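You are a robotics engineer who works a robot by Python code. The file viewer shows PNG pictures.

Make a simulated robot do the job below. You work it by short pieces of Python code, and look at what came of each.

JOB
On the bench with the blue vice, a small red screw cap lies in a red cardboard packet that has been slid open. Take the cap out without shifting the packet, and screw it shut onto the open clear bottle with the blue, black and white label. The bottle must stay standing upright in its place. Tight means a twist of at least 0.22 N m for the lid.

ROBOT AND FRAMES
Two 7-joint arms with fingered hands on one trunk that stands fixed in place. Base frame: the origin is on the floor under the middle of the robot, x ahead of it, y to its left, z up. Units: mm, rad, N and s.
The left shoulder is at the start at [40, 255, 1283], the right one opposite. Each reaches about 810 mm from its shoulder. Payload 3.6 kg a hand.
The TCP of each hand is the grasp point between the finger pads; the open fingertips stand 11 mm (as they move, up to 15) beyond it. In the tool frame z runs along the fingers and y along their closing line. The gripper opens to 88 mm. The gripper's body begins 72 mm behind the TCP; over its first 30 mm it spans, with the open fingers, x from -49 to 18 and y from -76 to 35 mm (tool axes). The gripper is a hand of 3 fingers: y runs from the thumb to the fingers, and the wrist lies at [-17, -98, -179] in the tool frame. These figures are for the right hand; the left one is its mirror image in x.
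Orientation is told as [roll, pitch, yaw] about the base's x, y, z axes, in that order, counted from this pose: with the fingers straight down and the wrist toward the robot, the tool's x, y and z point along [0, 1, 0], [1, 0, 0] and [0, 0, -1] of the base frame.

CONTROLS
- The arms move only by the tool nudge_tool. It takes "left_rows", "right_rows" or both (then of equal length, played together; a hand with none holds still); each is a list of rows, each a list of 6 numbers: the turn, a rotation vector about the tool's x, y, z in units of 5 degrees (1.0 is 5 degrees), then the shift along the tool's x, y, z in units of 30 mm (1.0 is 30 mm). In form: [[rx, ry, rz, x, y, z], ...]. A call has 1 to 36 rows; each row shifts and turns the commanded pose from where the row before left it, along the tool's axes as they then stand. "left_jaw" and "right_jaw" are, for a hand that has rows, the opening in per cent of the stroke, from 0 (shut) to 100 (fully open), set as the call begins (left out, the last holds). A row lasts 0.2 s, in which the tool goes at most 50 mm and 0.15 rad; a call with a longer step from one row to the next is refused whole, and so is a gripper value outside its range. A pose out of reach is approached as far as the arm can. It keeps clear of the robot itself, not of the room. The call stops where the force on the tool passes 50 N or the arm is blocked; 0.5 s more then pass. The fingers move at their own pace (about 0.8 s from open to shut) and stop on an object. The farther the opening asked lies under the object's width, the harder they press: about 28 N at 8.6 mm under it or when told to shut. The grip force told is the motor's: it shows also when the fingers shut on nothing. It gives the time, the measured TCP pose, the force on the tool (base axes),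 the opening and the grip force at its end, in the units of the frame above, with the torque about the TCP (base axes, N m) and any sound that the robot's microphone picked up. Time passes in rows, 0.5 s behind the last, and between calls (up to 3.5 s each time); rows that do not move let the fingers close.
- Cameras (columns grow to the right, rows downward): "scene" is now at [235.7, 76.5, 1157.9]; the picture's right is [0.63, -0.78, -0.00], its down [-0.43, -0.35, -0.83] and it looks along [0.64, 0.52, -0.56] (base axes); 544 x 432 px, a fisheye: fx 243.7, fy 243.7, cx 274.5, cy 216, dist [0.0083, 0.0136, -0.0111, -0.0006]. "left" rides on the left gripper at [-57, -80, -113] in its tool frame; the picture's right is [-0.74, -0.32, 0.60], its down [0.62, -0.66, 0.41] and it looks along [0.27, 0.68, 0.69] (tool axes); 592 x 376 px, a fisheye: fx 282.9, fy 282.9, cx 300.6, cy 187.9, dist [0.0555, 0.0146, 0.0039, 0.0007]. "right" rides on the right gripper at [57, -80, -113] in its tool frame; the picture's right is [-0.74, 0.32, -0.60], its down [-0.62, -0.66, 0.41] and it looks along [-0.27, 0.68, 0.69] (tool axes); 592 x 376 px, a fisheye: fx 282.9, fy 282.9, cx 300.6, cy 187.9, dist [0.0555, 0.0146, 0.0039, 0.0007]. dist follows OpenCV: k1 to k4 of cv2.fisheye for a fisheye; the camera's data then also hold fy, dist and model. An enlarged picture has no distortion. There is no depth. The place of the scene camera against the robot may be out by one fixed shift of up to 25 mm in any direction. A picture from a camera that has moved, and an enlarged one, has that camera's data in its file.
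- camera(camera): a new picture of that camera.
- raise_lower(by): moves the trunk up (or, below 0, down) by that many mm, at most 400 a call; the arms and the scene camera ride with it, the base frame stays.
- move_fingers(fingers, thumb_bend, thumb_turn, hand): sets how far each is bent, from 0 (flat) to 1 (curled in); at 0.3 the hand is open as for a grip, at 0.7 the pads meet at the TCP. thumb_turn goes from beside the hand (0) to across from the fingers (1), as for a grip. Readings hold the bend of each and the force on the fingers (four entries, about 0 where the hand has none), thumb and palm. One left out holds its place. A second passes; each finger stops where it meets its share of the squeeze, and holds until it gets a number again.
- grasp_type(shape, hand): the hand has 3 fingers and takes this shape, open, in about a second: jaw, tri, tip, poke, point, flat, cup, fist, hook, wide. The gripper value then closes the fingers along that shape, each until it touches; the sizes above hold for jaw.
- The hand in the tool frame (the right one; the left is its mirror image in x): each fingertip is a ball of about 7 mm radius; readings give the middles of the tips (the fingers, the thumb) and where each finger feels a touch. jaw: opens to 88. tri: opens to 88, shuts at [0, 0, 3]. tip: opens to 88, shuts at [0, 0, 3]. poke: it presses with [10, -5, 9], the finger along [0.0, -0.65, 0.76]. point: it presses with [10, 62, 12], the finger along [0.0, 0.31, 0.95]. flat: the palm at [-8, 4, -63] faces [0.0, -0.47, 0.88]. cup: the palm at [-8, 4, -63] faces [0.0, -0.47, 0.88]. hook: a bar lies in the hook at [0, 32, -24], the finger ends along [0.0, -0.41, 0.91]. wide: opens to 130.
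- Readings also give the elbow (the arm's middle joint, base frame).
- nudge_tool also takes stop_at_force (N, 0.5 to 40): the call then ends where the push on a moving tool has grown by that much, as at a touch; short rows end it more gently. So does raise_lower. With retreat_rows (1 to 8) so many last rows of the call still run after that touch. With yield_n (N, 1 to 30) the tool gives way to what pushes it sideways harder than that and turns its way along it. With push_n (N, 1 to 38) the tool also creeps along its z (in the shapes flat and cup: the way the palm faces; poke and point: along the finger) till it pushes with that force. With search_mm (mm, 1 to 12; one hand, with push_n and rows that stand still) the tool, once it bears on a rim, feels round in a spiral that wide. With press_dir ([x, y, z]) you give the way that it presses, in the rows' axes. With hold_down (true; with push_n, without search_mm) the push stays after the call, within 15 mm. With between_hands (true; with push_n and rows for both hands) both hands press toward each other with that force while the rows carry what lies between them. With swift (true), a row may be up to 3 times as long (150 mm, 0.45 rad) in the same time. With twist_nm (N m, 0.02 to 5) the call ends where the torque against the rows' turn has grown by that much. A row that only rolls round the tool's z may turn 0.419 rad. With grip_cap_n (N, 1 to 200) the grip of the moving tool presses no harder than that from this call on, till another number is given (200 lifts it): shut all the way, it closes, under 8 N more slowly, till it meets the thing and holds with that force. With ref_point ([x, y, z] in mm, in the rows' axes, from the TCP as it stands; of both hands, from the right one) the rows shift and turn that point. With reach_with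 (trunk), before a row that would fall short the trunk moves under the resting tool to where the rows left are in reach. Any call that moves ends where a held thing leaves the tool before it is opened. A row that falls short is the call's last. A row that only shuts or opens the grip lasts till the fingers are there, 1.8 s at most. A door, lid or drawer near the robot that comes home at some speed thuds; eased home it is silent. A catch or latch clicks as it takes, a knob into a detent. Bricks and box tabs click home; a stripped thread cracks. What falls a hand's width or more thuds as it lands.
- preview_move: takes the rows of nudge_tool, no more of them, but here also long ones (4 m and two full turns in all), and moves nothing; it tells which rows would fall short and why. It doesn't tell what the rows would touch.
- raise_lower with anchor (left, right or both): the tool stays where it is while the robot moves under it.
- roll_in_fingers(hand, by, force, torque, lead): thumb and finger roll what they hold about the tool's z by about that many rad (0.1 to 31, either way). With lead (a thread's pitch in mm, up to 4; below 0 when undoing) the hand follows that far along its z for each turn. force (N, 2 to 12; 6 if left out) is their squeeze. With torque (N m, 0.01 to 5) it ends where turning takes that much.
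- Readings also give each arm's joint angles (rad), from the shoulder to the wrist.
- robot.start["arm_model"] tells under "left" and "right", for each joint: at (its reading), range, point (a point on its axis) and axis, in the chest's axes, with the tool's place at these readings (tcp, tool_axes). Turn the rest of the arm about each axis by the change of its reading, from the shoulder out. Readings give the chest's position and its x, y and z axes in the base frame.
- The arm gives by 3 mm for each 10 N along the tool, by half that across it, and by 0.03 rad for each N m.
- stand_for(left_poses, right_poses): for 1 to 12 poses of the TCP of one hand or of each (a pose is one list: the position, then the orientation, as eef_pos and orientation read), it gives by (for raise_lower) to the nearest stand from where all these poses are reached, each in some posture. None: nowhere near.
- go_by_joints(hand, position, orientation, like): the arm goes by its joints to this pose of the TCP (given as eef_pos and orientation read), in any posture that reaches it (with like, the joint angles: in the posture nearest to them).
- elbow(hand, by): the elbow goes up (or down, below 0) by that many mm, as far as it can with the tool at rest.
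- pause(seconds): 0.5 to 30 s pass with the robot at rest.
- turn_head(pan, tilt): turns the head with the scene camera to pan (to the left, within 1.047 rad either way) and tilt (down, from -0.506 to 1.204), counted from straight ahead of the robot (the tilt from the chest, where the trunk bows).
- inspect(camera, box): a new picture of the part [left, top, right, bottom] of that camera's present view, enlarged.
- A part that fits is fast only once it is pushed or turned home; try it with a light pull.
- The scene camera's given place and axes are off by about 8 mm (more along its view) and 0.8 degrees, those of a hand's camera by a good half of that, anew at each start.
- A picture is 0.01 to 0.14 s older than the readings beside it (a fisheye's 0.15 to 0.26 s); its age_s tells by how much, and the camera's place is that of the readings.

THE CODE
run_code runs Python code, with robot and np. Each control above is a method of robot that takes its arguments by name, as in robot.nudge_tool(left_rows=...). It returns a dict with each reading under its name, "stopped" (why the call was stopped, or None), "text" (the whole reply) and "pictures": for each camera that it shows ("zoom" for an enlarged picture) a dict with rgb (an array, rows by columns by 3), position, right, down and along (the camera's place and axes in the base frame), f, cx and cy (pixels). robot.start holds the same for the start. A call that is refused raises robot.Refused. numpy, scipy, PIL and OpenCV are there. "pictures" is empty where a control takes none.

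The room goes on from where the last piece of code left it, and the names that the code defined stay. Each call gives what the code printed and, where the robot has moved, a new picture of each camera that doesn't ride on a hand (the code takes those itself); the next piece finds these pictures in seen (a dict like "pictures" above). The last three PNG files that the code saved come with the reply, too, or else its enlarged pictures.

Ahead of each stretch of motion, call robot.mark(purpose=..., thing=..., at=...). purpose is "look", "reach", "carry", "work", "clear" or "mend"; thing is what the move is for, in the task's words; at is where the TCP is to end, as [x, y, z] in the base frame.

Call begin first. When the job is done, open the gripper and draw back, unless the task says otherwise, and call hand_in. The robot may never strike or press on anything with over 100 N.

Request:
begin()

```text
The code runs in /workdir/runs/start0.
t: 0.0
left_eef_pos: [328.8, 430.1, 1335.2]
left_orientation: [-0.001, 0.001, -0.001]
left_ft_force: [0.2, 0.0, -0.9]
left_torque: [-0.03, -0.02, 0.0]
left_finger_gap: 87.7
left_grip_force: 0.1
left_shape: jaw
left_bend: [0.3, 0.3, 0.97]
left_finger forces: [0.0, 0.0, 0.0, 0.1, 0.0, 0.1]
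left_fingertips: [[-9.8, 50.9, 2.7], [9.9, 50.4, 3.3], [0.2, -51.3, 0.8]]
left_joint angles: [0.204, 1.609, 0.723, 2.079, 1.712, -1.754, 0.543]
left_elbow: [54.7, 565.0, 1315.8]
right_eef_pos: [437.6, 63.4, 1290.9]
right_orientation: [-0.001, 0.002, 0.0]
right_ft_force: [-0.5, -0.6, 0.0]
right_torque: [0.02, 0.02, -0.01]
right_finger_gap: 87.5
right_grip_force: 0.2
right_shape: jaw
right_bend: [0.3, 0.3, 0.97]
right_finger forces: [0.0, 0.0, 0.0, 0.1, 0.0, 0.1]
right_fingertips: [[10.2, 51.2, 2.9], [-10.3, 51.1, 3.5], [-0.8, -51.8, 0.8]]
right_joint angles: [2.093, 0.045, -1.461, 1.588, -1.745, 1.674, -1.618]
right_elbow: [316.6, -239.6, 1428.7]
trunk travel left (down, up): [-425.0, 332.0]
chest position: [21.7, 2.3, 1282.9]
chest axes: [[0.9986, -0.0001, -0.0532], [0.0, 1.0, -0.0015], [0.0532, 0.0015, 0.9986]]
head pan, tilt: [0.684, 0.59]
at 0 s; pictures: scene
```

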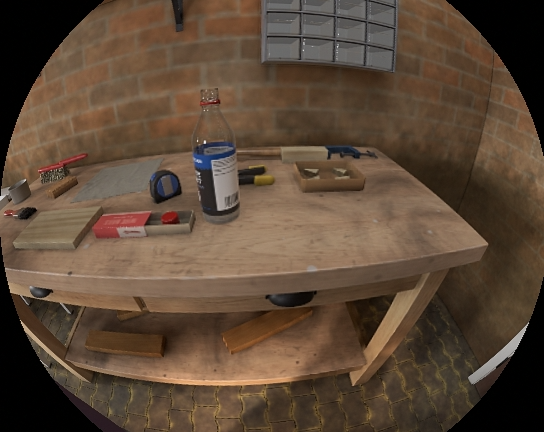

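```python
from PIL import Image
import json
print(robot.start.keys())
for k,v in robot.start.items():
    if k not in('pictures','text'): print(k, v)
p=robot.start['pictures']['scene']
print({k:v for k,v in p.items() if k!='rgb'})
def save(p,n,s=1):
    im=Image.fromarray(np.asarray(p['rgb']).astype('uint8'))
    if s!=1: im=im.resize((int(im.width*s),int(im.height*s)),Image.LANCZOS)
    im.save(n)
z1=robot.inspect(camera='scene',box=[80,180,220,260])['pictures']['zoom']
z2=robot.inspect(camera='scene',box=[150,75,290,235])['pictures']['zoom']
print({k:v for k,v in z1.items() if k!='rgb'}, z1['rgb'].shape)
print({k:v for k,v in z2.items() if k!='rgb'}, z2['rgb'].shape)
save(z1,'z1.png');save(z2,'z2.png')
pl=robot.camera(camera='left')['pictures']['left']
pr=robot.camera(camera='right')['pictures']['right']
Image.fromarray(np.vstack([pl['rgb'],pr['rgb']]).astype('uint8')).resize((1184,1504),Image.LANCZOS).save('hands.png')
print({k:v for k,v in pl.items() if k!='rgb'})
print({k:v for k,v in pr.items() if k!='rgb'})
```

```text
dict_keys(['stopped', 'text', 't', 'left_eef_pos', 'left_orientation', 'left_ft_force', 'left_torque', 'left_finger_gap', 'left_grip_force', 'left_shape', 'left_bend', 'left_finger forces', 'left_fingertips', 'left_joint angles', 'left_elbow', 'right_eef_pos', 'right_orientation', 'right_ft_force', 'right_torque', 'right_finger_gap', 'right_grip_force', 'right_shape', 'right_bend', 'right_finger forces', 'right_fingertips', 'right_joint angles', 'right_elbow', 'trunk travel left (down, up)', 'chest position', 'chest axes', 'head pan, tilt', 'pictures', 'arm_model'])
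stopped None
t 0.0
left_eef_pos [328.8, 430.1, 1335.2]
left_orientation [-0.001, 0.001, -0.001]
left_ft_force [0.2, 0.0, -0.9]
left_torque [-0.03, -0.02, 0.0]
left_finger_gap 87.7
left_grip_force 0.1
left_shape jaw
left_bend [0.3, 0.3, 0.97]
left_finger forces [0.0, 0.0, 0.0, 0.1, 0.0, 0.1]
left_fingertips [[-9.8, 50.9, 2.7], [9.9, 50.4, 3.3], [0.2, -51.3, 0.8]]
left_joint angles [0.204, 1.609, 0.723, 2.079, 1.712, -1.754, 0.543]
left_elbow [54.7, 565.0, 1315.8]
right_eef_pos [437.6, 63.4, 1290.9]
right_orientation [-0.001, 0.002, 0.0]
right_ft_force [-0.5, -0.6, 0.0]
right_torque [0.02, 0.02, -0.01]
right_finger_gap 87.5
right_grip_force 0.2
right_shape jaw
right_bend [0.3, 0.3, 0.97]
right_finger forces [0.0, 0.0, 0.0, 0.1, 0.0, 0.1]
right_fingertips [[10.2, 51.2, 2.9], [-10.3, 51.1, 3.5], [-0.8, -51.8, 0.8]]
right_joint angles [2.093, 0.045, -1.461, 1.588, -1.745, 1.674, -1.618]
right_elbow [316.6, -239.6, 1428.7]
trunk travel left (down, up) [-425.0, 332.0]
chest position [21.7, 2.3, 1282.9]
chest axes [[0.9986, -0.0001, -0.0532], [0.0, 1.0, -0.0015], [0.0532, 0.0015, 0.9986]]
head pan, tilt [0.684, 0.59]
arm_model {'left': {'at': [0.20508, 1.60884, 0.72187, 2.07851, 1.71269, -1.75371, 0.54227], 'range': [[-1.15192, 2.96706], [-0.40143, 2.56563], [-2.56563, 2.56563], [0.03491, 2.51327], [-2.86234, 2.86234], [-2.00713, 2.00713], [-3.00197, 3.00197]], 'point': [[17.0, 184.7, 1.0], [17.0, 252.7, 1.1], [16.2, 346.2, 4.7], [32.0, 563.7, 36.5], [88.8, 541.9, 111.6], [192.0, 442.2, 244.9], [227.4, 442.3, 202.9]], 'axis': [[0.0001, -1.0, -0.0015], [0.9786, -0.0002, 0.2059], [0.0079, -0.9992, -0.0387], [0.8011, 0.0295, -0.5979], [-0.5269, 0.5088, -0.6808], [-0.3945, -0.8559, -0.3344], [-0.6444, -0.0017, 0.7647]], 'slides': [False, False, False, False, False, False, False], 'tcp':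 [299.4, 425.9, 71.6], 'tool_axes': [[-0.0001, 1.0, 0.0021], [0.9985, 0.0, 0.0544], [0.0544, 0.0022, -0.9985]]}, 'right': {'at': [2.09335, 0.04608, -1.46102, 1.58808, -1.74498, 1.67342, -1.61827], 'range': [[-1.15192, 2.96706], [-0.40143, 2.56563], [-2.56563, 2.56563], [0.03491, 2.51327], [-2.86234, 2.86234], [-2.00713, 2.00713], [-3.00197, 3.00197]], 'point': [[17.0, -188.5, 0.4], [17.0, -256.5, 0.3], [97.9, -260.9, 47.2], [286.3, -242.2, 160.0], [308.7, -151.5, 184.8], [302.8, 43.1, 206.5], [338.2, 43.1, 164.4]], 'axis': [[0.0001, -1.0, -0.0015], [0.5011, 0.0013, -0.8654], [0.8645, -0.0468, 0.5005], [-0.5024, -0.1107, 0.8575], [-0.0302, 0.9934, 0.1106], [-0.7639, 0.0484, -0.6435], [0.6443, 0.0016, -0.7647]], 'slides': [False, False, False, False, False, False, False], 'tcp': [410.2, 60.2, 33.1], 'tool_axes': [[-0.0002, 1.0, 0.0019], [0.9985, 0.0001, 0.0543], [0.0543, 0.0019, -0.9985]]}}
{'position': array([ 235.7,   76.5, 1157.9]), 'right': array([ 6.32e-01, -7.75e-01, -3.00e-04]), 'down': array([-0.4326, -0.3524, -0.8299]), 'along': array([ 0.643 ,  0.5246, -0.558 ]), 'f': 243.7, 'cx': 274.5, 'cy': 216.0, 'fy': 243.7, 'dist': array([ 0.0083,  0.0136, -0.0111, -0.0006]), 'model': 'fisheye', 'age_s': 0.173}
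{'position': array([ 235.7,   76.5, 1157.9]), 'right': array([ 6.32e-01, -7.75e-01, -3.00e-04]), 'down': array([-0.4326, -0.3524, -0.8299]), 'along': array([ 0.643 ,  0.5246, -0.558 ]), 'f': 679.1, 'cx': 698.1, 'cy': 257.2, 'age_s': 0.173} (544, 544, 3)
{'position': array([ 235.7,   76.5, 1157.9]), 'right': array([ 6.32e-01, -7.75e-01, -3.00e-04]), 'down': array([-0.4326, -0.3524, -0.8299]), 'along': array([ 0.643 ,  0.5246, -0.558 ]), 'f': 674.2, 'cx': 462.4, 'cy': 486.2, 'age_s': 0.173} (544, 544, 3)
{'position': array([ 246.9,  373.5, 1447.9]), 'right': array([-0.3179, -0.7362, -0.5974]), 'down': array([-0.6672,  0.6214, -0.4107]), 'along': array([ 0.6736,  0.268 , -0.6887]), 'f': 282.9, 'cx': 300.6, 'cy': 187.9, 'fy': 282.9, 'dist': array([0.0555, 0.0146, 0.0039, 0.0007]), 'model': 'fisheye', 'age_s': 0.233}
{'position': array([ 357. ,  121.2, 1404.7]), 'right': array([ 0.319 , -0.7332,  0.6005]), 'down': array([-0.666 , -0.6242, -0.4084]), 'along': array([ 0.6743, -0.2697, -0.6875]), 'f': 282.9, 'cx': 300.6, 'cy': 187.9, 'fy': 282.9, 'dist': array([0.0555, 0.0146, 0.0039, 0.0007]), 'model': 'fisheye', 'age_s': 0.189}
at 0 s; pictures: z1.png, z2.png, hands.png
```

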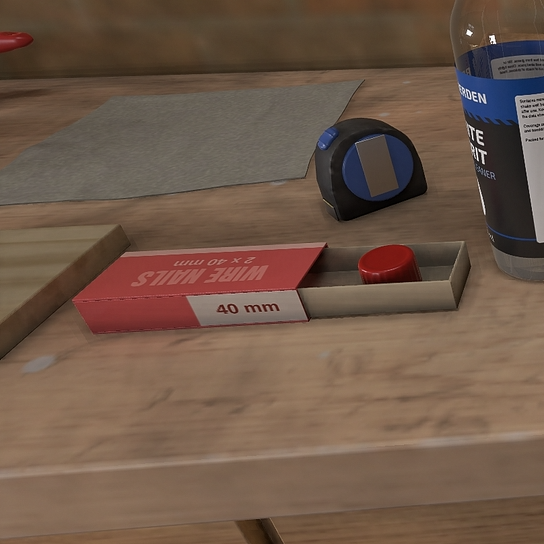

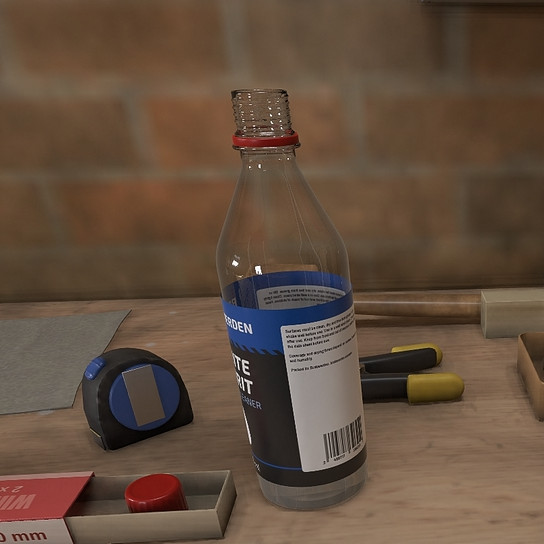

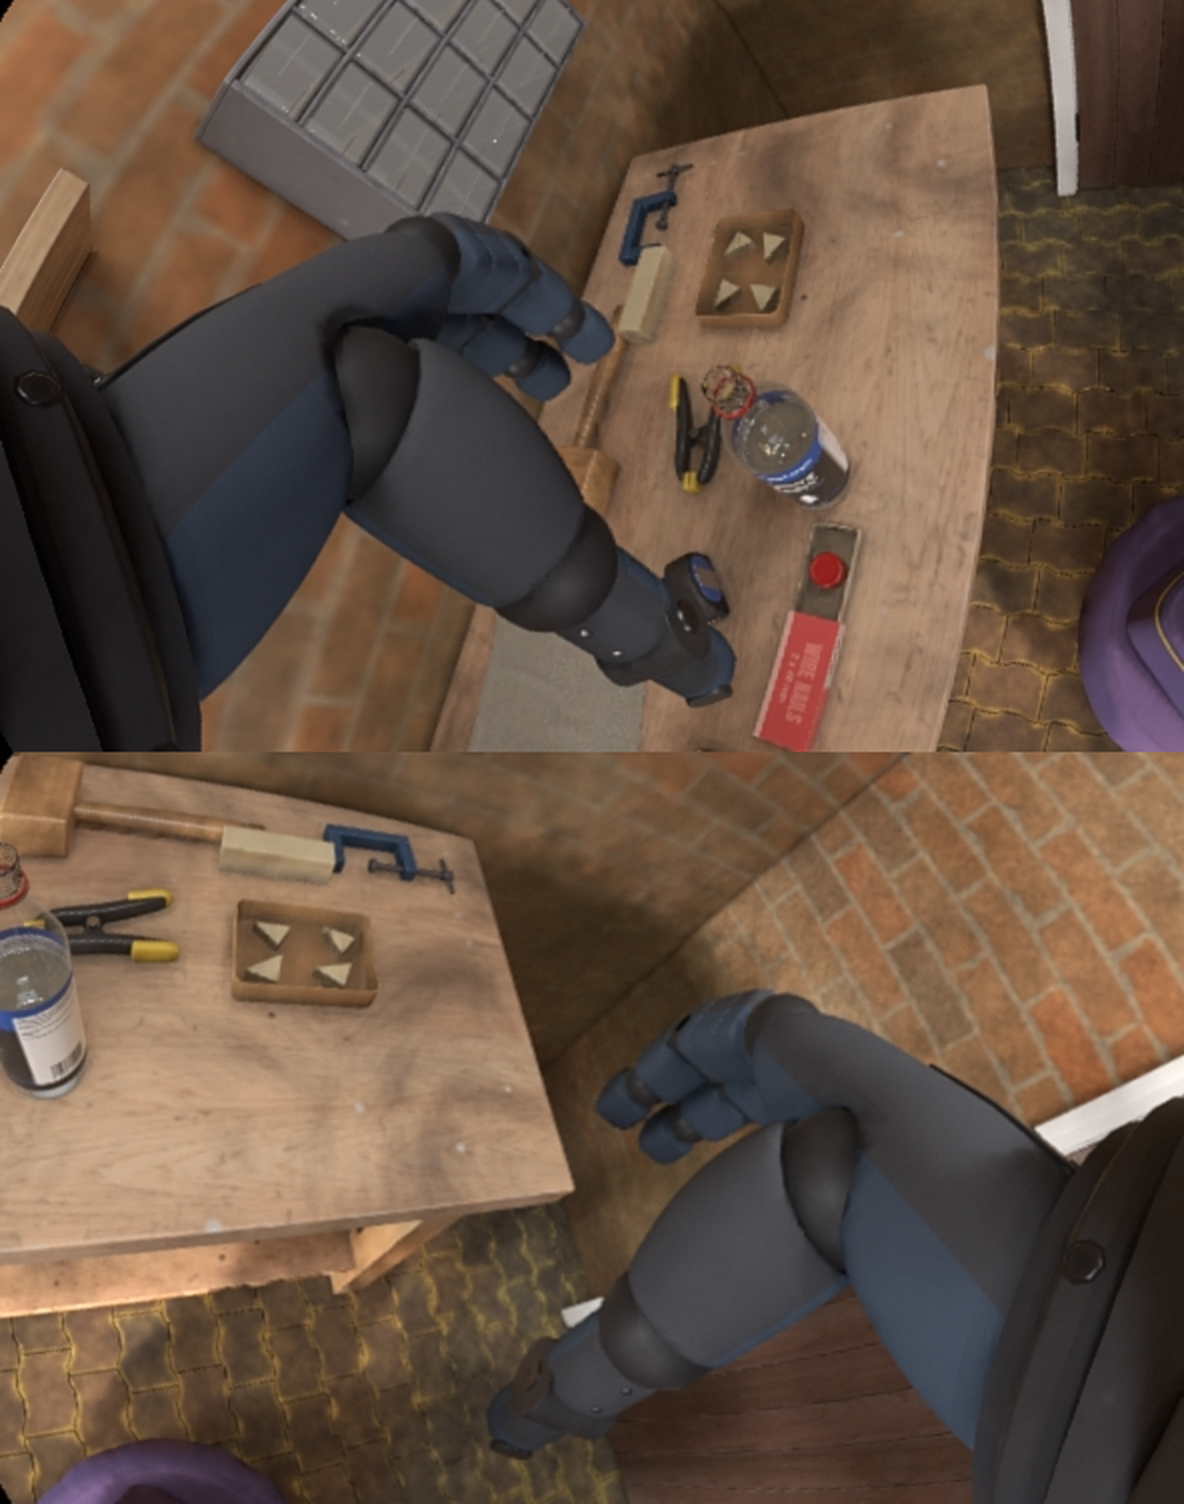

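```python
import cv2
def meta(p): return {k:v for k,v in p.items() if k!='rgb'}
def ray(p,u,v):
    x=(u-p['cx'])/p['f']; y=(v-p['cy'])/p.get('fy',p['f'])
    if p.get('model')=='fisheye':
        td=np.hypot(x,y); k=p['dist']; t=td
        for _ in range(20):
            t=t-(t*(1+k[0]*t**2+k[1]*t**4+k[2]*t**6+k[3]*t**8)-td)/(1+3*k[0]*t**2+5*k[1]*t**4+7*k[2]*t**6+9*k[3]*t**8)
        s=np.sin(t)/max(td,1e-9)
        d=np.array([x*s,y*s,np.cos(t)])
    else: d=np.array([x,y,1.])
    d=d[0]*np.array(p['right'])+d[1]*np.array(p['down'])+d[2]*np.array(p['along'])
    return np.array(p['position'],float),d/np.linalg.norm(d)
def proj(p,X):
    q=np.array(X,float)-p['position']
    c=np.stack([q@p['right'],q@p['down'],q@p['along']],-1)
    if p.get('model')=='fisheye':
        r=np.hypot(c[...,0],c[...,1]); t=np.arctan2(r,c[...,2]);k=p['dist']
        td=t*(1+k[0]*t**2+k[1]*t**4+k[2]*t**6+k[3]*t**8)
        return np.stack([p['cx']+p['f']*td*c[...,0]/r,p['cy']+p['f']*td*c[...,1]/r],-1)
    return np.stack([p['cx']+p['f']*c[...,0]/c[...,2],p['cy']+p['f']*c[...,1]/c[...,2]],-1)
def tri(*rs):
    A=np.zeros((3,3));b=np.zeros(3)
    for o,d in rs:
        M=np.eye(3)-np.outer(d,d);A+=M;b+=M@o
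    X=np.linalg.solve(A,b)
    return X,[round(float(np.linalg.norm(np.cross(X-o,d))),1) for o,d in rs]
def onz(r,z): o,d=r; return o+d*(z-o[2])/d[2]
np.set_printoptions(precision=3,suppress=True)
ps=robot.start['pictures']['scene']
zl1=robot.inspect(camera='left',box=[340,245,465,376])['pictures']['zoom']
zl2=robot.inspect(camera='left',box=[335,165,440,270])['pictures']['zoom']
zr1=robot.inspect(camera='right',box=[0,30,150,180])['pictures']['zoom']
for n,z in(('zl1',zl1),('zl2',zl2),('zr1',zr1)):
    print(n,meta(z),z['rgb'].shape);save(z,n+'.png',1.5)
```

```text
zl1 {'position': array([ 246.9,  373.5, 1447.9]), 'right': array([-0.318, -0.736, -0.597]), 'down': array([-0.667,  0.621, -0.411]), 'along': array([ 0.674,  0.268, -0.689]), 'f': 926.6, 'cx': -111.6, 'cy': -190.2, 'age_s': 0.233} (592, 592, 3)
zl2 {'position': array([ 246.9,  373.5, 1447.9]), 'right': array([-0.318, -0.736, -0.597]), 'down': array([-0.667,  0.621, -0.411]), 'along': array([ 0.674,  0.268, -0.689]), 'f': 1412.7, 'cx': -173.1, 'cy': 132.0, 'age_s': 0.233} (592, 592, 3)
zr1 {'position': array([ 357. ,  121.2, 1404.7]), 'right': array([ 0.319, -0.733,  0.601]), 'down': array([-0.666, -0.624, -0.408]), 'along': array([ 0.674, -0.27 , -0.688]), 'f': 518.6, 'cx': 891.4, 'cy': 537.9, 'age_s': 0.189} (592, 592, 3)
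at 0 s; pictures: zl1.png, zl2.png, zr1.png
```

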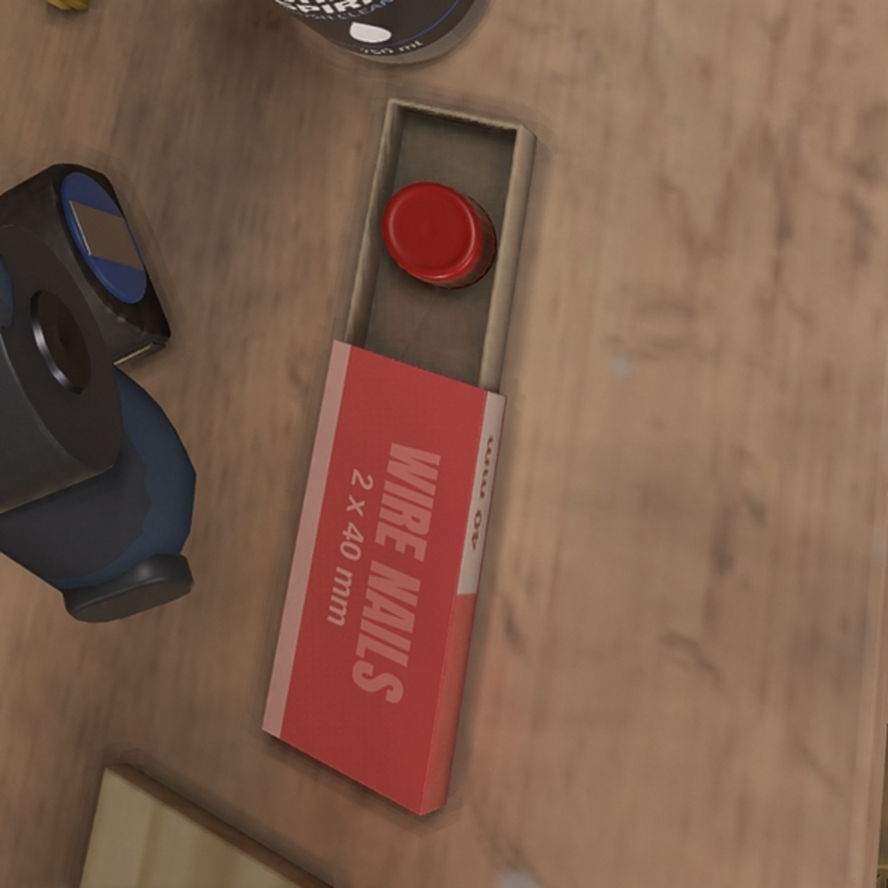

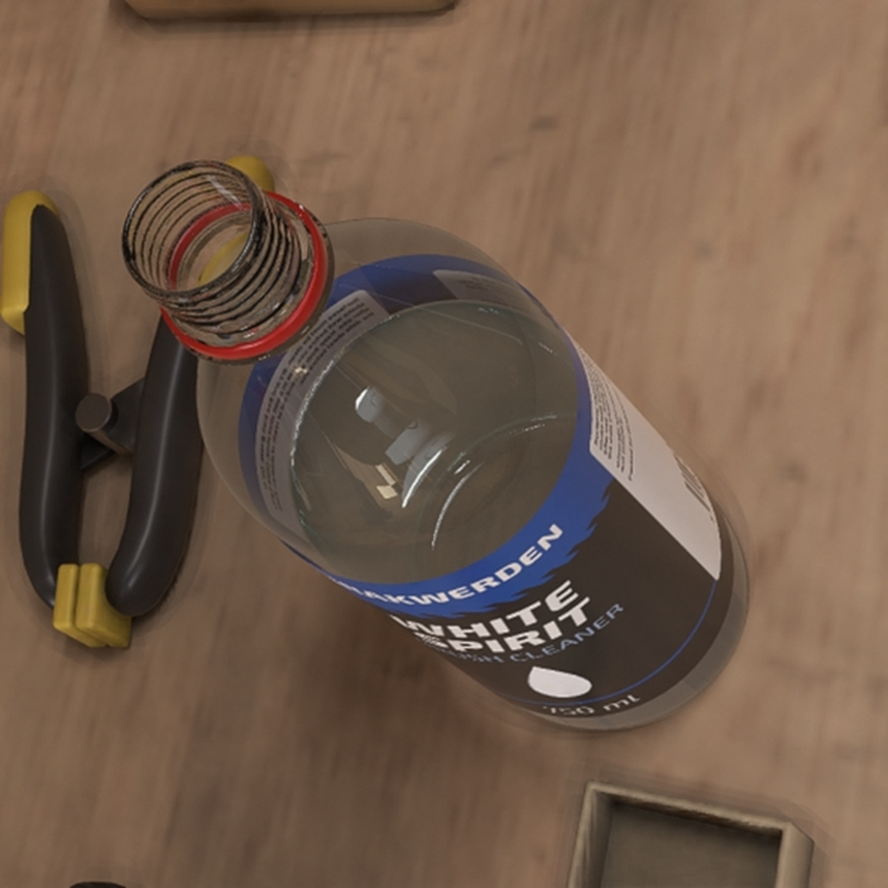

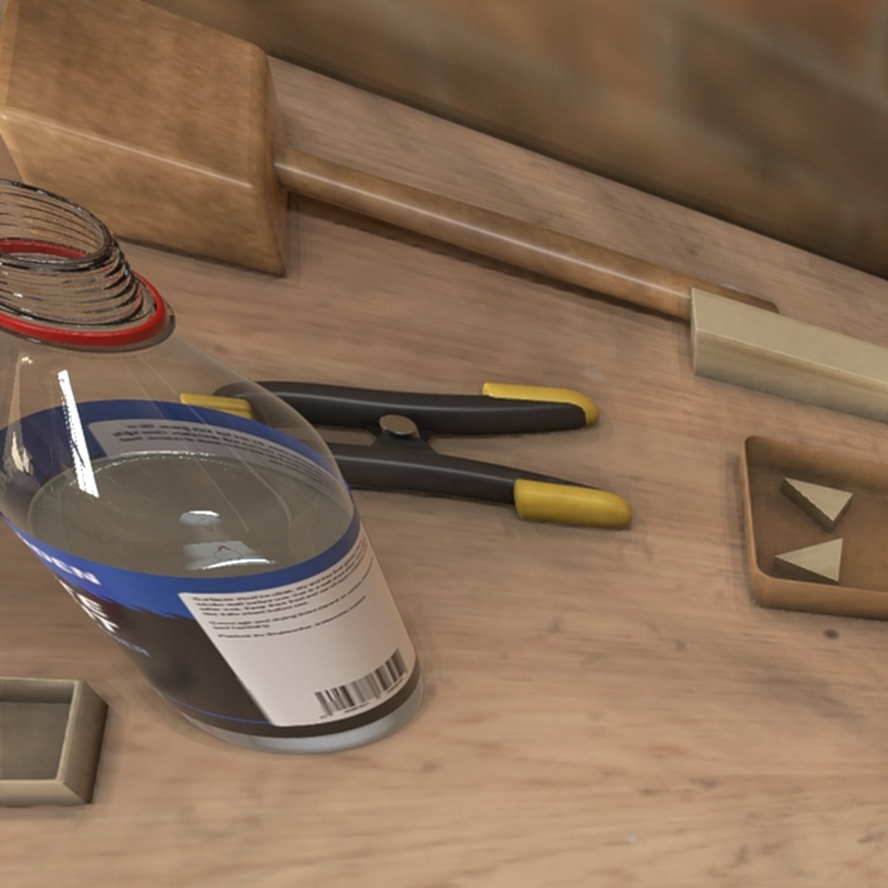

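```python
S=1.5
def R(p,u,v,s=1): return ray(p,(u+.5)/s-.5,(v+.5)/s-.5)
pts={
'tray far':[R(zl1,390,99,S),R(z1,465,241),R(zr1,80,681,S)],
'tray near':[R(zl1,527,125,S),R(z1,452,282),R(zr1,58,780,S)],
'tray near bot':[R(zl1,537,138,S),R(z1,456,309),R(zr1,92,803,S)],
'cap':[R(zl1,429,229,S),R(z1,387,257)],
'mouth':[R(zl2,194,231,S),R(z2,259,93),R(zr1,30,225,S)],
'ring':[R(zl2,245,277,S),R(z2,265,140),R(zr1,73,295,S)],
'sleeve far':[R(zl1,334,341,S),R(z1,327,243)],
'sleeve near':[R(zl1,486,391,S),R(z1,297,290)],
'sleeve end near':[R(zl1,419,814,S),R(z1,73,299)],
'sleeve end far':[R(zl1,263,728,S),R(z1,123,252)],
'clamp pin':[R(zl2,93,413,S),R(zr1,398,425,S)],
}
for k,v in pts.items():
    print(k,*tri(*v))
    if len(v)==3: print('   hands only',*tri(v[0],v[2]),'  L+S',*tri(v[0],v[1]))
```

```text
tray far [438.636 446.546 904.44 ] [3.8, 3.5, 5.6]
   hands only [442.965 451.821 886.165] [0.9, 0.9]   L+S [436.496 447.966 907.619] [1.9, 1.9]
tray near [405.992 413.334 904.572] [3.3, 2.7, 4.5]
   hands only [408.543 416.206 891.471] [2.0, 2.0]   L+S [403.524 413.879 907.47 ] [1.6, 1.6]
tray near bot [406.452 414.659 881.816] [3.0, 3.9, 6.0]
   hands only [410.273 418.079 864.457] [1.7, 1.7]   L+S [403.499 415.701 885.653] [0.7, 0.7]
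cap [389.508 461.969 913.515] [1.1, 1.1]
mouth [ 483.423  415.837 1126.572] [5.8, 5.3, 6.7]
   hands only [ 491.052  422.779 1110.964] [0.3, 0.3]   L+S [ 481.076  418.159 1130.039] [4.0, 4.0]
ring [ 483.485  416.201 1104.772] [5.7, 5.1, 6.7]
   hands only [ 491.081  422.911 1088.493] [0.6, 0.6]   L+S [ 480.938  418.421 1108.185] [3.7, 3.7]
sleeve far [374.959 512.578 911.186] [0.7, 0.7]
sleeve near [338.804 476.673 910.037] [0.0, 0.0]
sleeve end near [250.742 562.763 914.485] [1.2, 1.2]
sleeve end far [285.946 597.507 915.201] [1.3, 1.3]
clamp pin [619.565 514.015 888.621] [0.2, 0.2]
at 0 s; pictures: none, as the robot has not moved
```

```python
L=[[393,465,885,0,0,-0.85],[393,465,1140,0,0,-0.85],[490,422,1140,0,0,-0.85],[490,422,1100,0,0,-0.85]]
print(robot.stand_for(left_poses=L))
for z in (950,980,1020):
  for roll in (1.57,1.3,1.0):
    for yaw in (0.2,0,-0.2,-0.4):
        try:
            r=robot.stand_for(right_poses=[[490,422,z,roll,0,yaw]])
            r2=robot.stand_for(left_poses=L[2:],right_poses=[[490,422,z,roll,0,yaw]])
            print(z,roll,yaw,{k:v for k,v in r.items() if k not in('text','pictures','stopped')},{k:v for k,v in r2.items() if k not in('text','pictures','stopped')})
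        except Exception as e: print(z,roll,yaw,e)
```

```text
{'stopped': None, 'text': 'by: 0.0', 'by': 0.0, 'pictures': {}}
950 1.57 0.2 {'by': None} {'by': None}
950 1.57 0 {'by': None} {'by': None}
950 1.57 -0.2 {'by': None} {'by': None}
950 1.57 -0.4 {'by': None} {'by': None}
950 1.3 0.2 {'by': None} {'by': None}
950 1.3 0 {'by': None} {'by': None}
950 1.3 -0.2 {'by': None} {'by': None}
950 1.3 -0.4 {'by': None} {'by': None}
950 1.0 0.2 {'by': None} {'by': None}
950 1.0 0 {'by': None} {'by': None}
950 1.0 -0.2 {'by': None} {'by': None}
950 1.0 -0.4 {'by': None} {'by': None}
980 1.57 0.2 {'by': None} {'by': None}
980 1.57 0 {'by': None} {'by': None}
980 1.57 -0.2 {'by': None} {'by': None}
980 1.57 -0.4 {'by': None} {'by': None}
980 1.3 0.2 {'by': None} {'by': None}
980 1.3 0 {'by': None} {'by': None}
980 1.3 -0.2 {'by': None} {'by': None}
980 1.3 -0.4 {'by': None} {'by': None}
980 1.0 0.2 {'by': None} {'by': None}
980 1.0 0 {'by': None} {'by': None}
980 1.0 -0.2 {'by': None} {'by': None}
980 1.0 -0.4 {'by': None} {'by': None}
1020 1.57 0.2 {'by': None} {'by': None}
1020 1.57 0 {'by': None} {'by': None}
1020 1.57 -0.2 {'by': None} {'by': None}
1020 1.57 -0.4 {'by': None} {'by': None}
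1020 1.3 0.2 {'by': None} {'by': None}
1020 1.3 0 {'by': None} {'by': None}
1020 1.3 -0.2 {'by': None} {'by': None}
1020 1.3 -0.4 {'by': None} {'by': None}
1020 1.0 0.2 {'by': None} {'by': None}
1020 1.0 0 {'by': None} {'by': None}
1020 1.0 -0.2 {'by': None} {'by': None}
1020 1.0 -0.4 {'by': None} {'by': None}
at 0 s; pictures: scene
```

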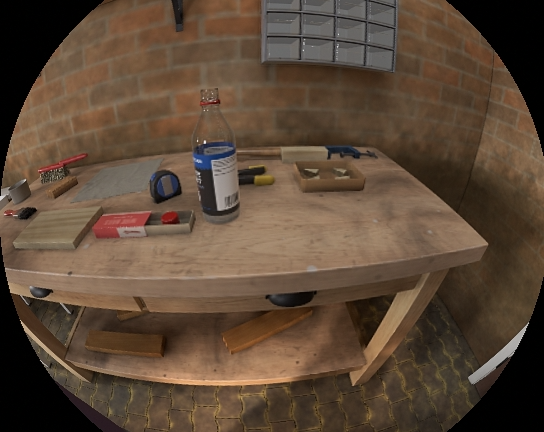

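```python
from scipy.spatial.transform import Rotation as Rot
R0=np.array([[0,1,0],[1,0,0],[0,0,-1.]]).T
def Rm(o): return Rot.from_euler('xyz',o).as_matrix()@R0
def ori(M): return Rot.from_matrix(M@R0.T).as_euler('xyz')
import time
t=time.time()
u=np.array([450,677,0.]);u/=np.linalg.norm(u)
for back in (0,20,40,60,90):
  for z in (980,1050):
    out=[]
    for o in ([1.57,0,-0.1],[1.3,0,-0.1],[0,-1.05,0.98],[0,-0.8,0.98]):
        P=np.array([490,422,z])-u*back
        out.append(robot.stand_for(right_poses=[list(P)+o])['by'])
    print(back,z,out)
print(time.time()-t)
```

```text
0 980 [None, None, None, None]
0 1050 [None, None, None, None]
20 980 [None, None, None, None]
20 1050 [None, None, None, None]
40 980 [None, None, None, None]
40 1050 [None, None, None, None]
60 980 [None, None, None, None]
60 1050 [None, None, None, None]
90 980 [-200.0, -200.0, -300.0, -300.0]
90 1050 [-400.0, -200.0, -300.0, -200.0]
7.153503656387329
at 0 s; pictures: scene
```

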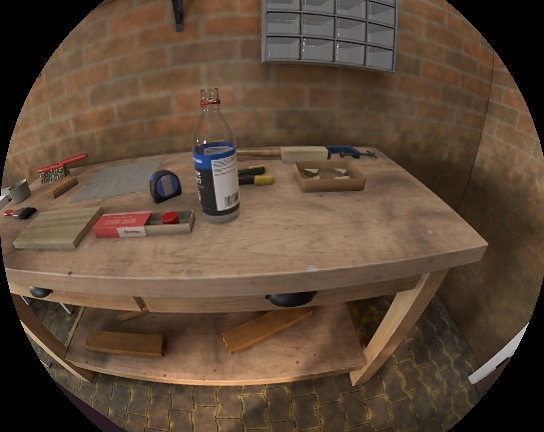

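```python
from scipy.spatial.transform import Slerp
state=dict(robot.start)
def upd(r):
    global state
    state={**state,**{k:v for k,v in r.items() if k not in('pictures',)}}
    return r
def pose(h='left'): return np.array(state[h+'_eef_pos'],float),Rm(state[h+'_orientation'])
def rows_from(P,M,seq):
    rows=[]
    for P2,M2 in seq:
        rv=Rot.from_matrix(M.T@M2).as_rotvec()/np.radians(5)
        sh=M.T@(np.array(P2,float)-P)/30
        rows.append([float(x) for x in list(rv)+list(sh)])
        P,M=np.array(P2,float),M2
    return rows
def Y(deg): return Rm([0,0,np.radians(deg)])
P,M=pose()
seq=[([390,465,1090],Y(-45)),([390,465,885],Y(-45)),([390,465,1150],Y(-45)),([487,420,1150],Y(0)),([487,420,1110],Y(0))]
for a in (20,40,60,80,100,120): seq.append(([487,420,1110],Y(a)))
print(robot.preview_move(left_rows=rows_from(P,M,seq))['text'])
seq=seq[:5]
for a in (-20,-40,-60,-80,-100,-120,-140,-160): seq.append(([487,420,1110],Y(a)))
print(robot.preview_move(left_rows=rows_from(P,M,seq))['text'])
P,M=pose('right')
print(robot.preview_move(right_rows=rows_from(P,M,[([480,405,1000],Rm([1.57,0,-0.1]))]))['text'])
```

```text
every row is in reach
left fingertips at the last pose, as now bent (base frame): [[469.0, 468.0, 1109.0], [451.0, 458.0, 1109.0], [511.0, 375.0, 1111.0]]
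every row is in reach
left fingertips at the last pose, as now bent (base frame): [[434.0, 411.0, 1109.0], [441.0, 392.0, 1109.0], [533.0, 436.0, 1111.0]]
right hand would fall short: row 1 (row 1: joint 2, 5 at its end (1 is at the shoulder); short by 141.0 mm and 0.506 rad; no clear posture reaches the last pose from here; with reach_with the robot looks for a place from which the rows are in reach)
right fingertips at the last pose, as now bent (base frame): [[530.0, 402.0, 1013.0], [530.0, 402.0, 993.0], [428.0, 411.0, 1003.0]]
at 0 s; pictures: scene
```

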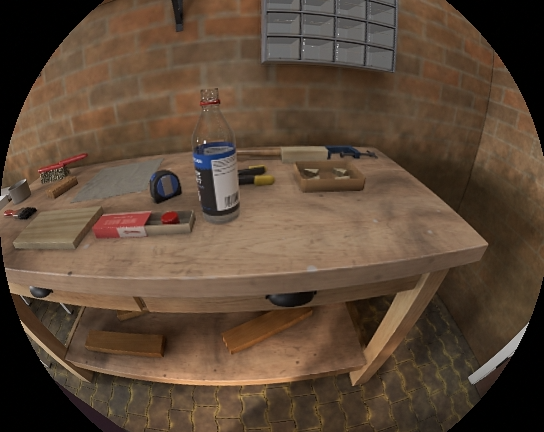

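```python
def path(P,M,P2,M2,step=35,ang=0.11,nmin=2):
    P2=np.array(P2,float)
    d=np.linalg.norm(P2-P); rv=Rot.from_matrix(M.T@M2).as_rotvec(); a=np.linalg.norm(rv)
    n=max(nmin,int(np.ceil(max(d/step,a/ang)*1.25)))
    w=np.minimum(1,np.minimum(np.arange(n)+.6,n-np.arange(n)-.4)/1.8); s=np.cumsum(w)/w.sum()
    return [(P+(P2-P)*t, M@Rot.from_rotvec(rv*t).as_matrix()) for t in s]
def show(r):
    for k in ('t','stopped','left_eef_pos','left_orientation','left_ft_force','left_torque','left_finger_gap','left_grip_force','left_fingertips','left_finger forces','left_joint angles','chest position'):
        print(k,r.get(k))
def go(P2,M2,step=35,ang=0.11,nmin=2,**kw):
    P,M=pose()
    r=upd(robot.nudge_tool(left_rows=rows_from(P,M,path(P,M,P2,M2,step,ang,nmin)),**kw)); return r
def boxat(p,X,half):
    u,v=proj(p,X); H,W=p['rgb'].shape[:2]
    l=int(np.clip(u-half,0,W-2*half)); t=int(np.clip(v-half,0,H-2*half))
    return [l,t,l+2*half,t+2*half]
robot.mark(purpose='reach',thing='red screw cap',at=[390,466,890])
r=go([388,468,1080],Y(-45),left_jaw=50); print(r['text'])
st1=dict(state)
pl1=robot.camera(camera='left')['pictures']['left']; ps1=robot.camera(camera='scene')['pictures']['scene']
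save(pl1,'a.png',2)
zl3=robot.inspect(camera='left',box=boxat(pl1,[390,465,895],70))['pictures']['zoom'];save(zl3,'b.png',1.5)
z3=robot.inspect(camera='scene',box=boxat(ps1,[430,445,1100],65))['pictures']['zoom'];save(z3,'c.png',1.5)
print(meta(zl3),meta(z3))
```

```text
t: 3.1
left_eef_pos: [386.5, 465.9, 1081.3]
left_orientation: [-0.001, 0.0, -0.781]
left_ft_force: [-0.3, 0.1, 0.5]
left_torque: [0.01, 0.0, 0.01]
left_finger_gap: 43.6
left_grip_force: 0.0
left_shape: jaw
left_bend: [0.5, 0.51, 1.0]
left_finger forces: [0.0, 0.1, 0.0, 0.0, 0.0, 0.0]
left_fingertips: [[-10.5, 28.8, 3.0], [10.4, 28.4, 2.8], [-0.2, -30.6, 2.2]]
left_joint angles: [0.035, 1.063, 0.419, 1.847, 1.546, -1.538, -0.634]
left_elbow: [64.8, 531.6, 1142.7]
right_eef_pos: [437.4, 63.5, 1290.7]
right_orientation: [-0.001, 0.002, 0.0]
right_ft_force: [-0.2, -0.7, -0.3]
right_torque: [0.01, -0.01, -0.01]
right_finger_gap: 87.5
right_grip_force: 0.0
right_shape: jaw
right_bend: [0.3, 0.3, 0.97]
right_finger forces: [0.1, 0.1, 0.0, 0.0, 0.0, 0.1]
right_fingertips: [[10.2, 51.2, 2.9], [-10.3, 51.1, 3.5], [-0.8, -51.8, 0.8]]
right_joint angles: [2.093, 0.045, -1.463, 1.59, -1.745, 1.674, -1.618]
right_elbow: [316.6, -239.6, 1428.7]
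left joints allow a turn about the tool's z of: [2.618, -1.92]
trunk travel left (down, up): [-425.0, 332.0]
chest position: [22.9, 2.8, 1284.0]
chest axes: [[0.9986, -0.0001, -0.053], [0.0, 1.0, -0.0015], [0.053, 0.0015, 0.9986]]
head pan, tilt: [0.684, 0.59]
{'position': array([ 290.5,  481.3, 1195.2]), 'right': array([-0.744, -0.297, -0.598]), 'down': array([-0.033,  0.91 , -0.412]), 'along': array([ 0.667, -0.287, -0.688]), 'f': 915.1, 'cx': -109.0, 'cy': -93.4, 'age_s': 0.254} {'position': array([ 235.8,   76.5, 1158.6]), 'right': array([ 0.632, -0.775, -0.   ]), 'down': array([-0.433, -0.352, -0.83 ]), 'along': array([ 0.643,  0.525, -0.558]), 'f': 639.7, 'cx': 637.4, 'cy': 642.3, 'age_s': 0.194}
at 3 s; pictures: scene, a.png, b.png, c.png
```

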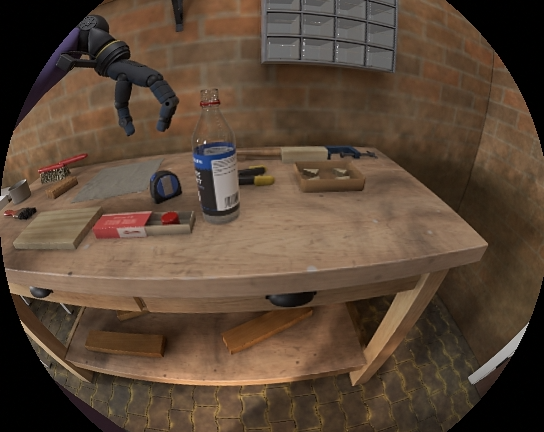

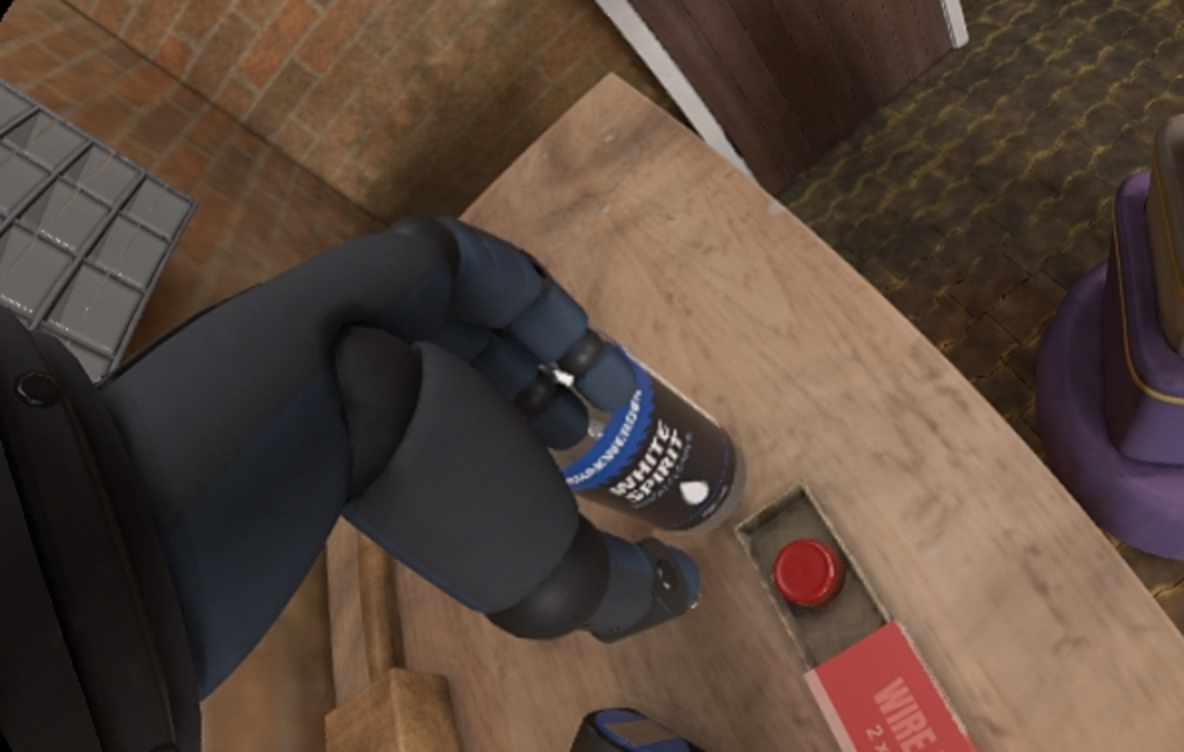

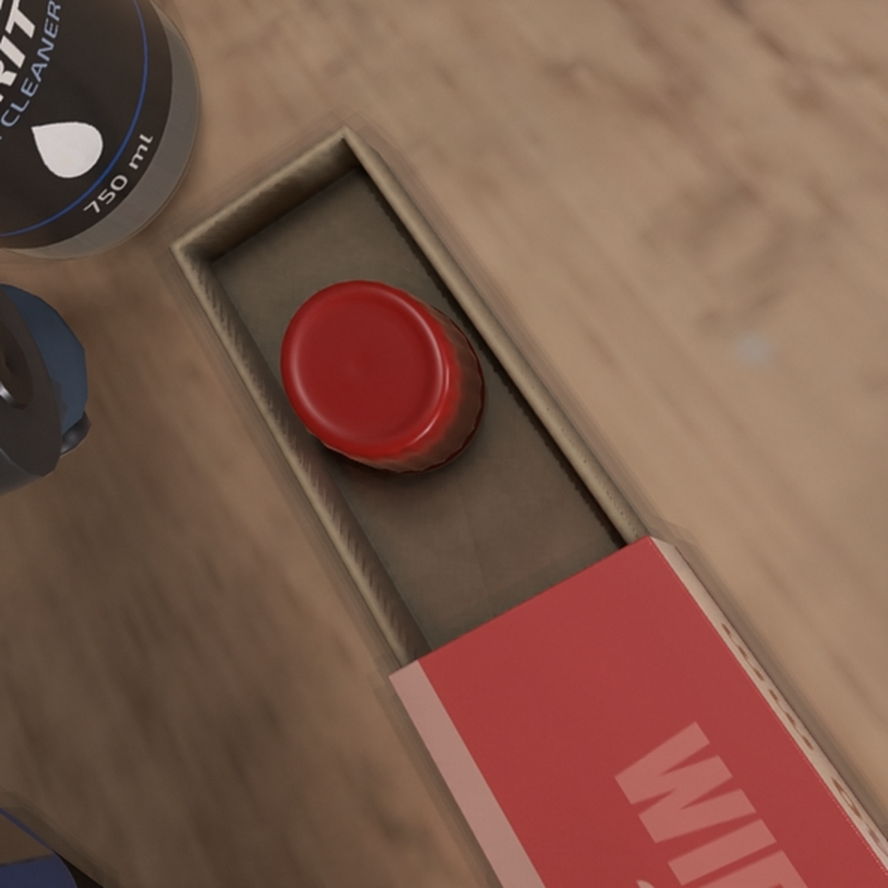

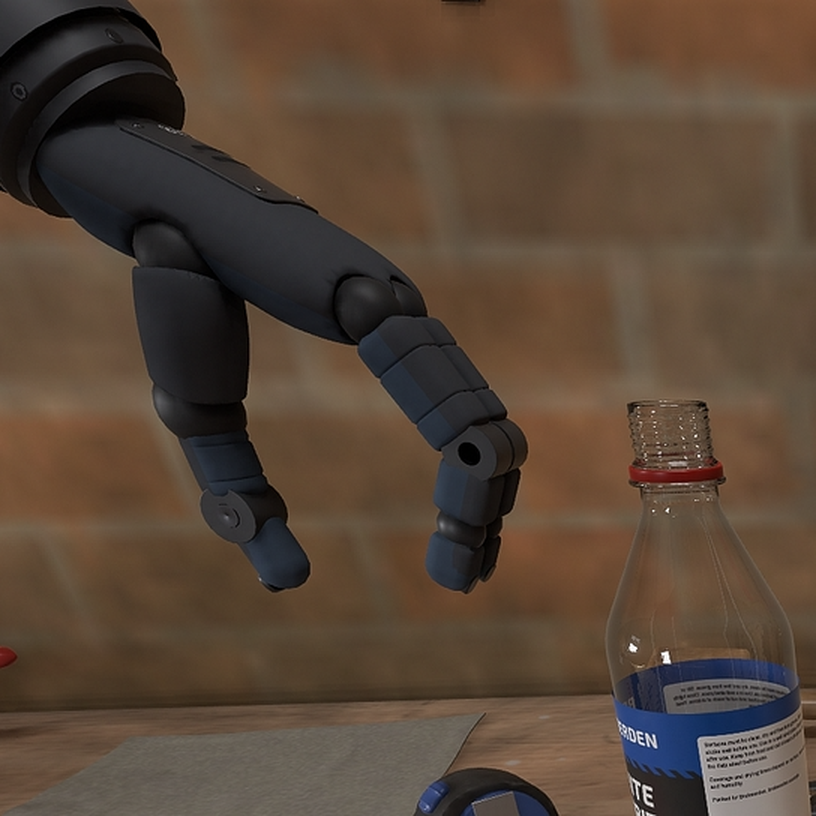

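```python
from scipy.optimize import least_squares
OBS=[] # (point name, cam, picture, u, v, sigma_px)
def ob(name,cam,p,u,v,s=1,sig=None):
    OBS.append((name,cam,p,(u+.5)/s-.5,(v+.5)/s-.5,sig or (0.7 if p.get('model') else 1.2)))
KNOWN={}
for n,a,b,c,d in [('tf',(390,99),(465,241),(80,681),(171,247)),('tn',(527,125),(452,282),(58,780),(347,127)),('tnb',(537,138),(456,309),(92,803),None),
   ('cap',(429,229),(387,257),None,(364,367)),('sf',(334,341),(327,243),None,(390,676)),('sn',(486,391),(297,290),None,(651,536)),
   ('sen',(419,814),(73,299),None,None),('sef',(263,728),(123,252),None,None),('spot',(621,366),None,None,(755,348)),('drop',(370,33),None,None,(68,148))]:
    ob(n,'L',zl1,*a,S)
    if b: ob(n,'S',z1,*b)
    if c: ob(n,'R',zr1,*c,S)
    if d: ob(n,'L',zl3,*d,S)
ob('mouth','L',zl2,194,231,S);ob('mouth','S',z2,259,93);ob('mouth','R',zr1,30,225,S,4);ob('mouth','S',z3,667,404,S)
ob('ring','L',zl2,245,277,S,2);ob('ring','S',z3,676,471,S,2);ob('ring','R',zr1,73,295,S,3)
ob('pin','L',zl2,93,413,S);ob('pin','R',zr1,398,425,S)
ob('corner','L',pl1,613,73,2);ob('corner','L',pl,986,86,2);ob('corner','R',pr,573,438,2);ob('corner','S',ps,488,245)
ob('espot','L',pl1,776,208,2);ob('espot','L',pl,990,353,2);ob('espot','R',pr,213,474,2);ob('espot','S',ps,311,268)
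ob('spot2','L',pl1,604,210,2);ob('spot2','L',pl,899,234,2);ob('spot2','R',pr,360,355,2)
def tips(st,h='left'):
    P=np.array(st[h+'_eef_pos']);M=Rm(st[h+'_orientation']);return P+np.array(st[h+'_fingertips'])@M.T
T=tips(st1);KNOWN.update(i1=T[0],m1=T[1],t1=T[2])
ob('i1','S',z3,449,567,S,2.5);ob('t1','S',z3,288,567,S,2.5)
ob('i1','L',pl1,607,383,2,3);ob('m1','L',pl1,560,422,2,3)
def corr(p,c):
    A=np.array([p['right'],p['down'],p['along']],float).T
    U,_,Vt=np.linalg.svd(A);A=U@Vt
    A2=A@Rot.from_rotvec(np.radians(c[3:])).as_matrix()
    q=dict(p);q.update(position=np.array(p['position'])+A@c[:3],right=A2[:,0],down=A2[:,1],along=A2[:,2]);return q
def solve(verbose=True):
    global CAL,PT
    names=sorted({o[0] for o in OBS if o[0] not in KNOWN})
    X0=[tri(*[ray(o[2],o[3],o[4]) for o in OBS if o[0]==n])[0] for n in names]
    pri=np.array([3,3,4,.4,.4,.4]*2+[14,14,16,.6,.6,.6])
    def un(x):
        C={'L':x[:6],'R':x[6:12],'S':x[12:18]};P=dict(KNOWN);P.update({n:x[18+3*i:21+3*i] for i,n in enumerate(names)});return C,P
    def f(x):
        C,P=un(x);res=[x[:18]/pri]
        for n,c,p,u,v,s in OBS: res.append((proj(corr(p,C[c]),P[n])-[u,v])/s)
        return np.concatenate(res)
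    sol=least_squares(f,np.concatenate([np.zeros(18)]+X0),loss='soft_l1',f_scale=2)
    CAL,PT=un(sol.x);sd=np.sqrt(np.diag(np.linalg.inv(sol.jac.T@sol.jac)))
    print(CAL)
    for i,n in enumerate(names): print(n,PT[n].round(1),sd[18+3*i:21+3*i].round(1))
    if verbose:
        rr=sol.fun[18:].reshape(-1,2)
        print([(o[0],o[1],x.round(1).tolist()) for o,x in zip(OBS,rr) if np.abs(x).max()>1.3])
solve()
d=PT['sen']+PT['sef']-PT['tn']-PT['tf'];print('axis',np.degrees(np.arctan2(-d[1],-d[0])),'width',np.linalg.norm(PT['tn']-PT['tf']))
for p,n in ((pl1,'i1'),(pl1,'m1'),(pl1,'t1')): print(n,proj(corr(p,CAL['L']),PT[n])*2)
```

```text
{'L': array([ 0.219,  1.805,  1.218,  0.032, -0.284, -0.212]), 'R': array([-2.029,  0.332, -8.584,  0.203, -0.118,  0.257]), 'S': array([-6.12 , -0.595, 18.015, -0.126, -0.308, -0.287])}
cap [390.3 464.9 910.4] [0.9 1.  1.6]
corner [755.7 -80.8 881.3] [4.4 3.8 3.4]
drop [449.  439.5 937.4] [1.5 1.  2.5]
espot [472.1 208.  886. ] [1.6 1.6 1.8]
mouth [ 483.   423.4 1122.2] [0.9 1.1 1. ]
pin [609.3 512.8 906.2] [2.  1.7 2.7]
ring [ 482.9  423.4 1100.6] [1.1 1.2 1.2]
sef [288.3 601.1 909.6] [1.3 1.8 2.1]
sen [253.3 565.6 909.3] [1.2 1.6 1.9]
sf [376.5 514.9 908. ] [1.  1.1 1.8]
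sn [340.4 478.5 907.5] [0.9 1.  1.7]
spot [332.1 441.  883.2] [1.  1.  3.2]
spot2 [662.  175.1 885.8] [2.8 2.2 2.8]
tf [436.9 451.  905.6] [0.9 0.9 1.4]
tn [404.  417.8 906.2] [0.9 1.  1.4]
tnb [404.9 418.2 884.2] [1.  1.1 1.8]
[('tn', 'L', [-1.9, 0.8]), ('tn', 'S', [-1.5, -0.4]), ('tnb', 'S', [1.9, 0.2]), ('i1', 'S', [1.8, 0.5]), ('m1', 'L', [-0.4, 1.7])]
axis -44.857424892265186 width 46.695129463467005
i1 [608.536 388.276]
m1 [557.201 431.62 ]
t1 [655.744 587.217]
at 3 s; pictures: none, as the robot has not moved
```

```python
from PIL import ImageDraw
def C(p,c): return corr(p,CAL[c])
def ortho(p,c,O,ex,ey,w,h,k=8,grid=10):
    # resample picture on the plane O + a*ex + b*ey (b upward); a in w, b in h
    a=np.arange(w[0],w[1],1/k);b=np.arange(h[1],h[0],-1/k)
    A,B=np.meshgrid(a,b);X=np.array(O,float)+A[...,None]*np.array(ex,float)+B[...,None]*np.array(ey,float)
    uv=proj(C(p,c),X).astype('float32')
    im=Image.fromarray(cv2.remap(np.asarray(p['rgb']).astype('uint8'),uv[...,0],uv[...,1],cv2.INTER_CUBIC))
    im=im.point(lambda v:int(255*(v/255)**0.7))
    d=ImageDraw.Draw(im,'RGBA')
    if grid:
        for g in range(int(np.ceil(w[0]/grid))*grid,int(w[1]),grid):
            d.line([((g-w[0])*k,0),((g-w[0])*k,im.height)],fill=(0,255,0,130 if g==0 else 45));d.text(((g-w[0])*k+2,2),str(g),fill=(255,255,0))
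        for g in range(int(np.ceil(h[0]/grid))*grid,int(h[1]),grid):
            d.line([(0,(h[1]-g)*k),(im.width,(h[1]-g)*k)],fill=(0,255,0,130 if g==0 else 45));d.text((2,(h[1]-g)*k+2),str(g),fill=(255,255,0))
    return im
P,M=pose()
ortho(z3,'S',P-M[:,0]*5,M[:,1],[0,0,1],(-80,70),(-20,80),k=7).save('a.png')
B=PT['mouth'].copy();v=B-C(z2,'S')['position'];v[2]=0;v/=np.linalg.norm(v);ex=np.array([v[1],-v[0],0])
ortho(z2,'S',[B[0],B[1],884],ex,[0,0,1],(-60,60),(-20,255),k=4).save('b.png')
ortho(zl3,'L',PT['cap'],M[:,1],M[:,0],(-60,60),(-40,60),k=8).save('c.png')
```

```text
at 3 s; pictures: a.png, b.png, c.png
```

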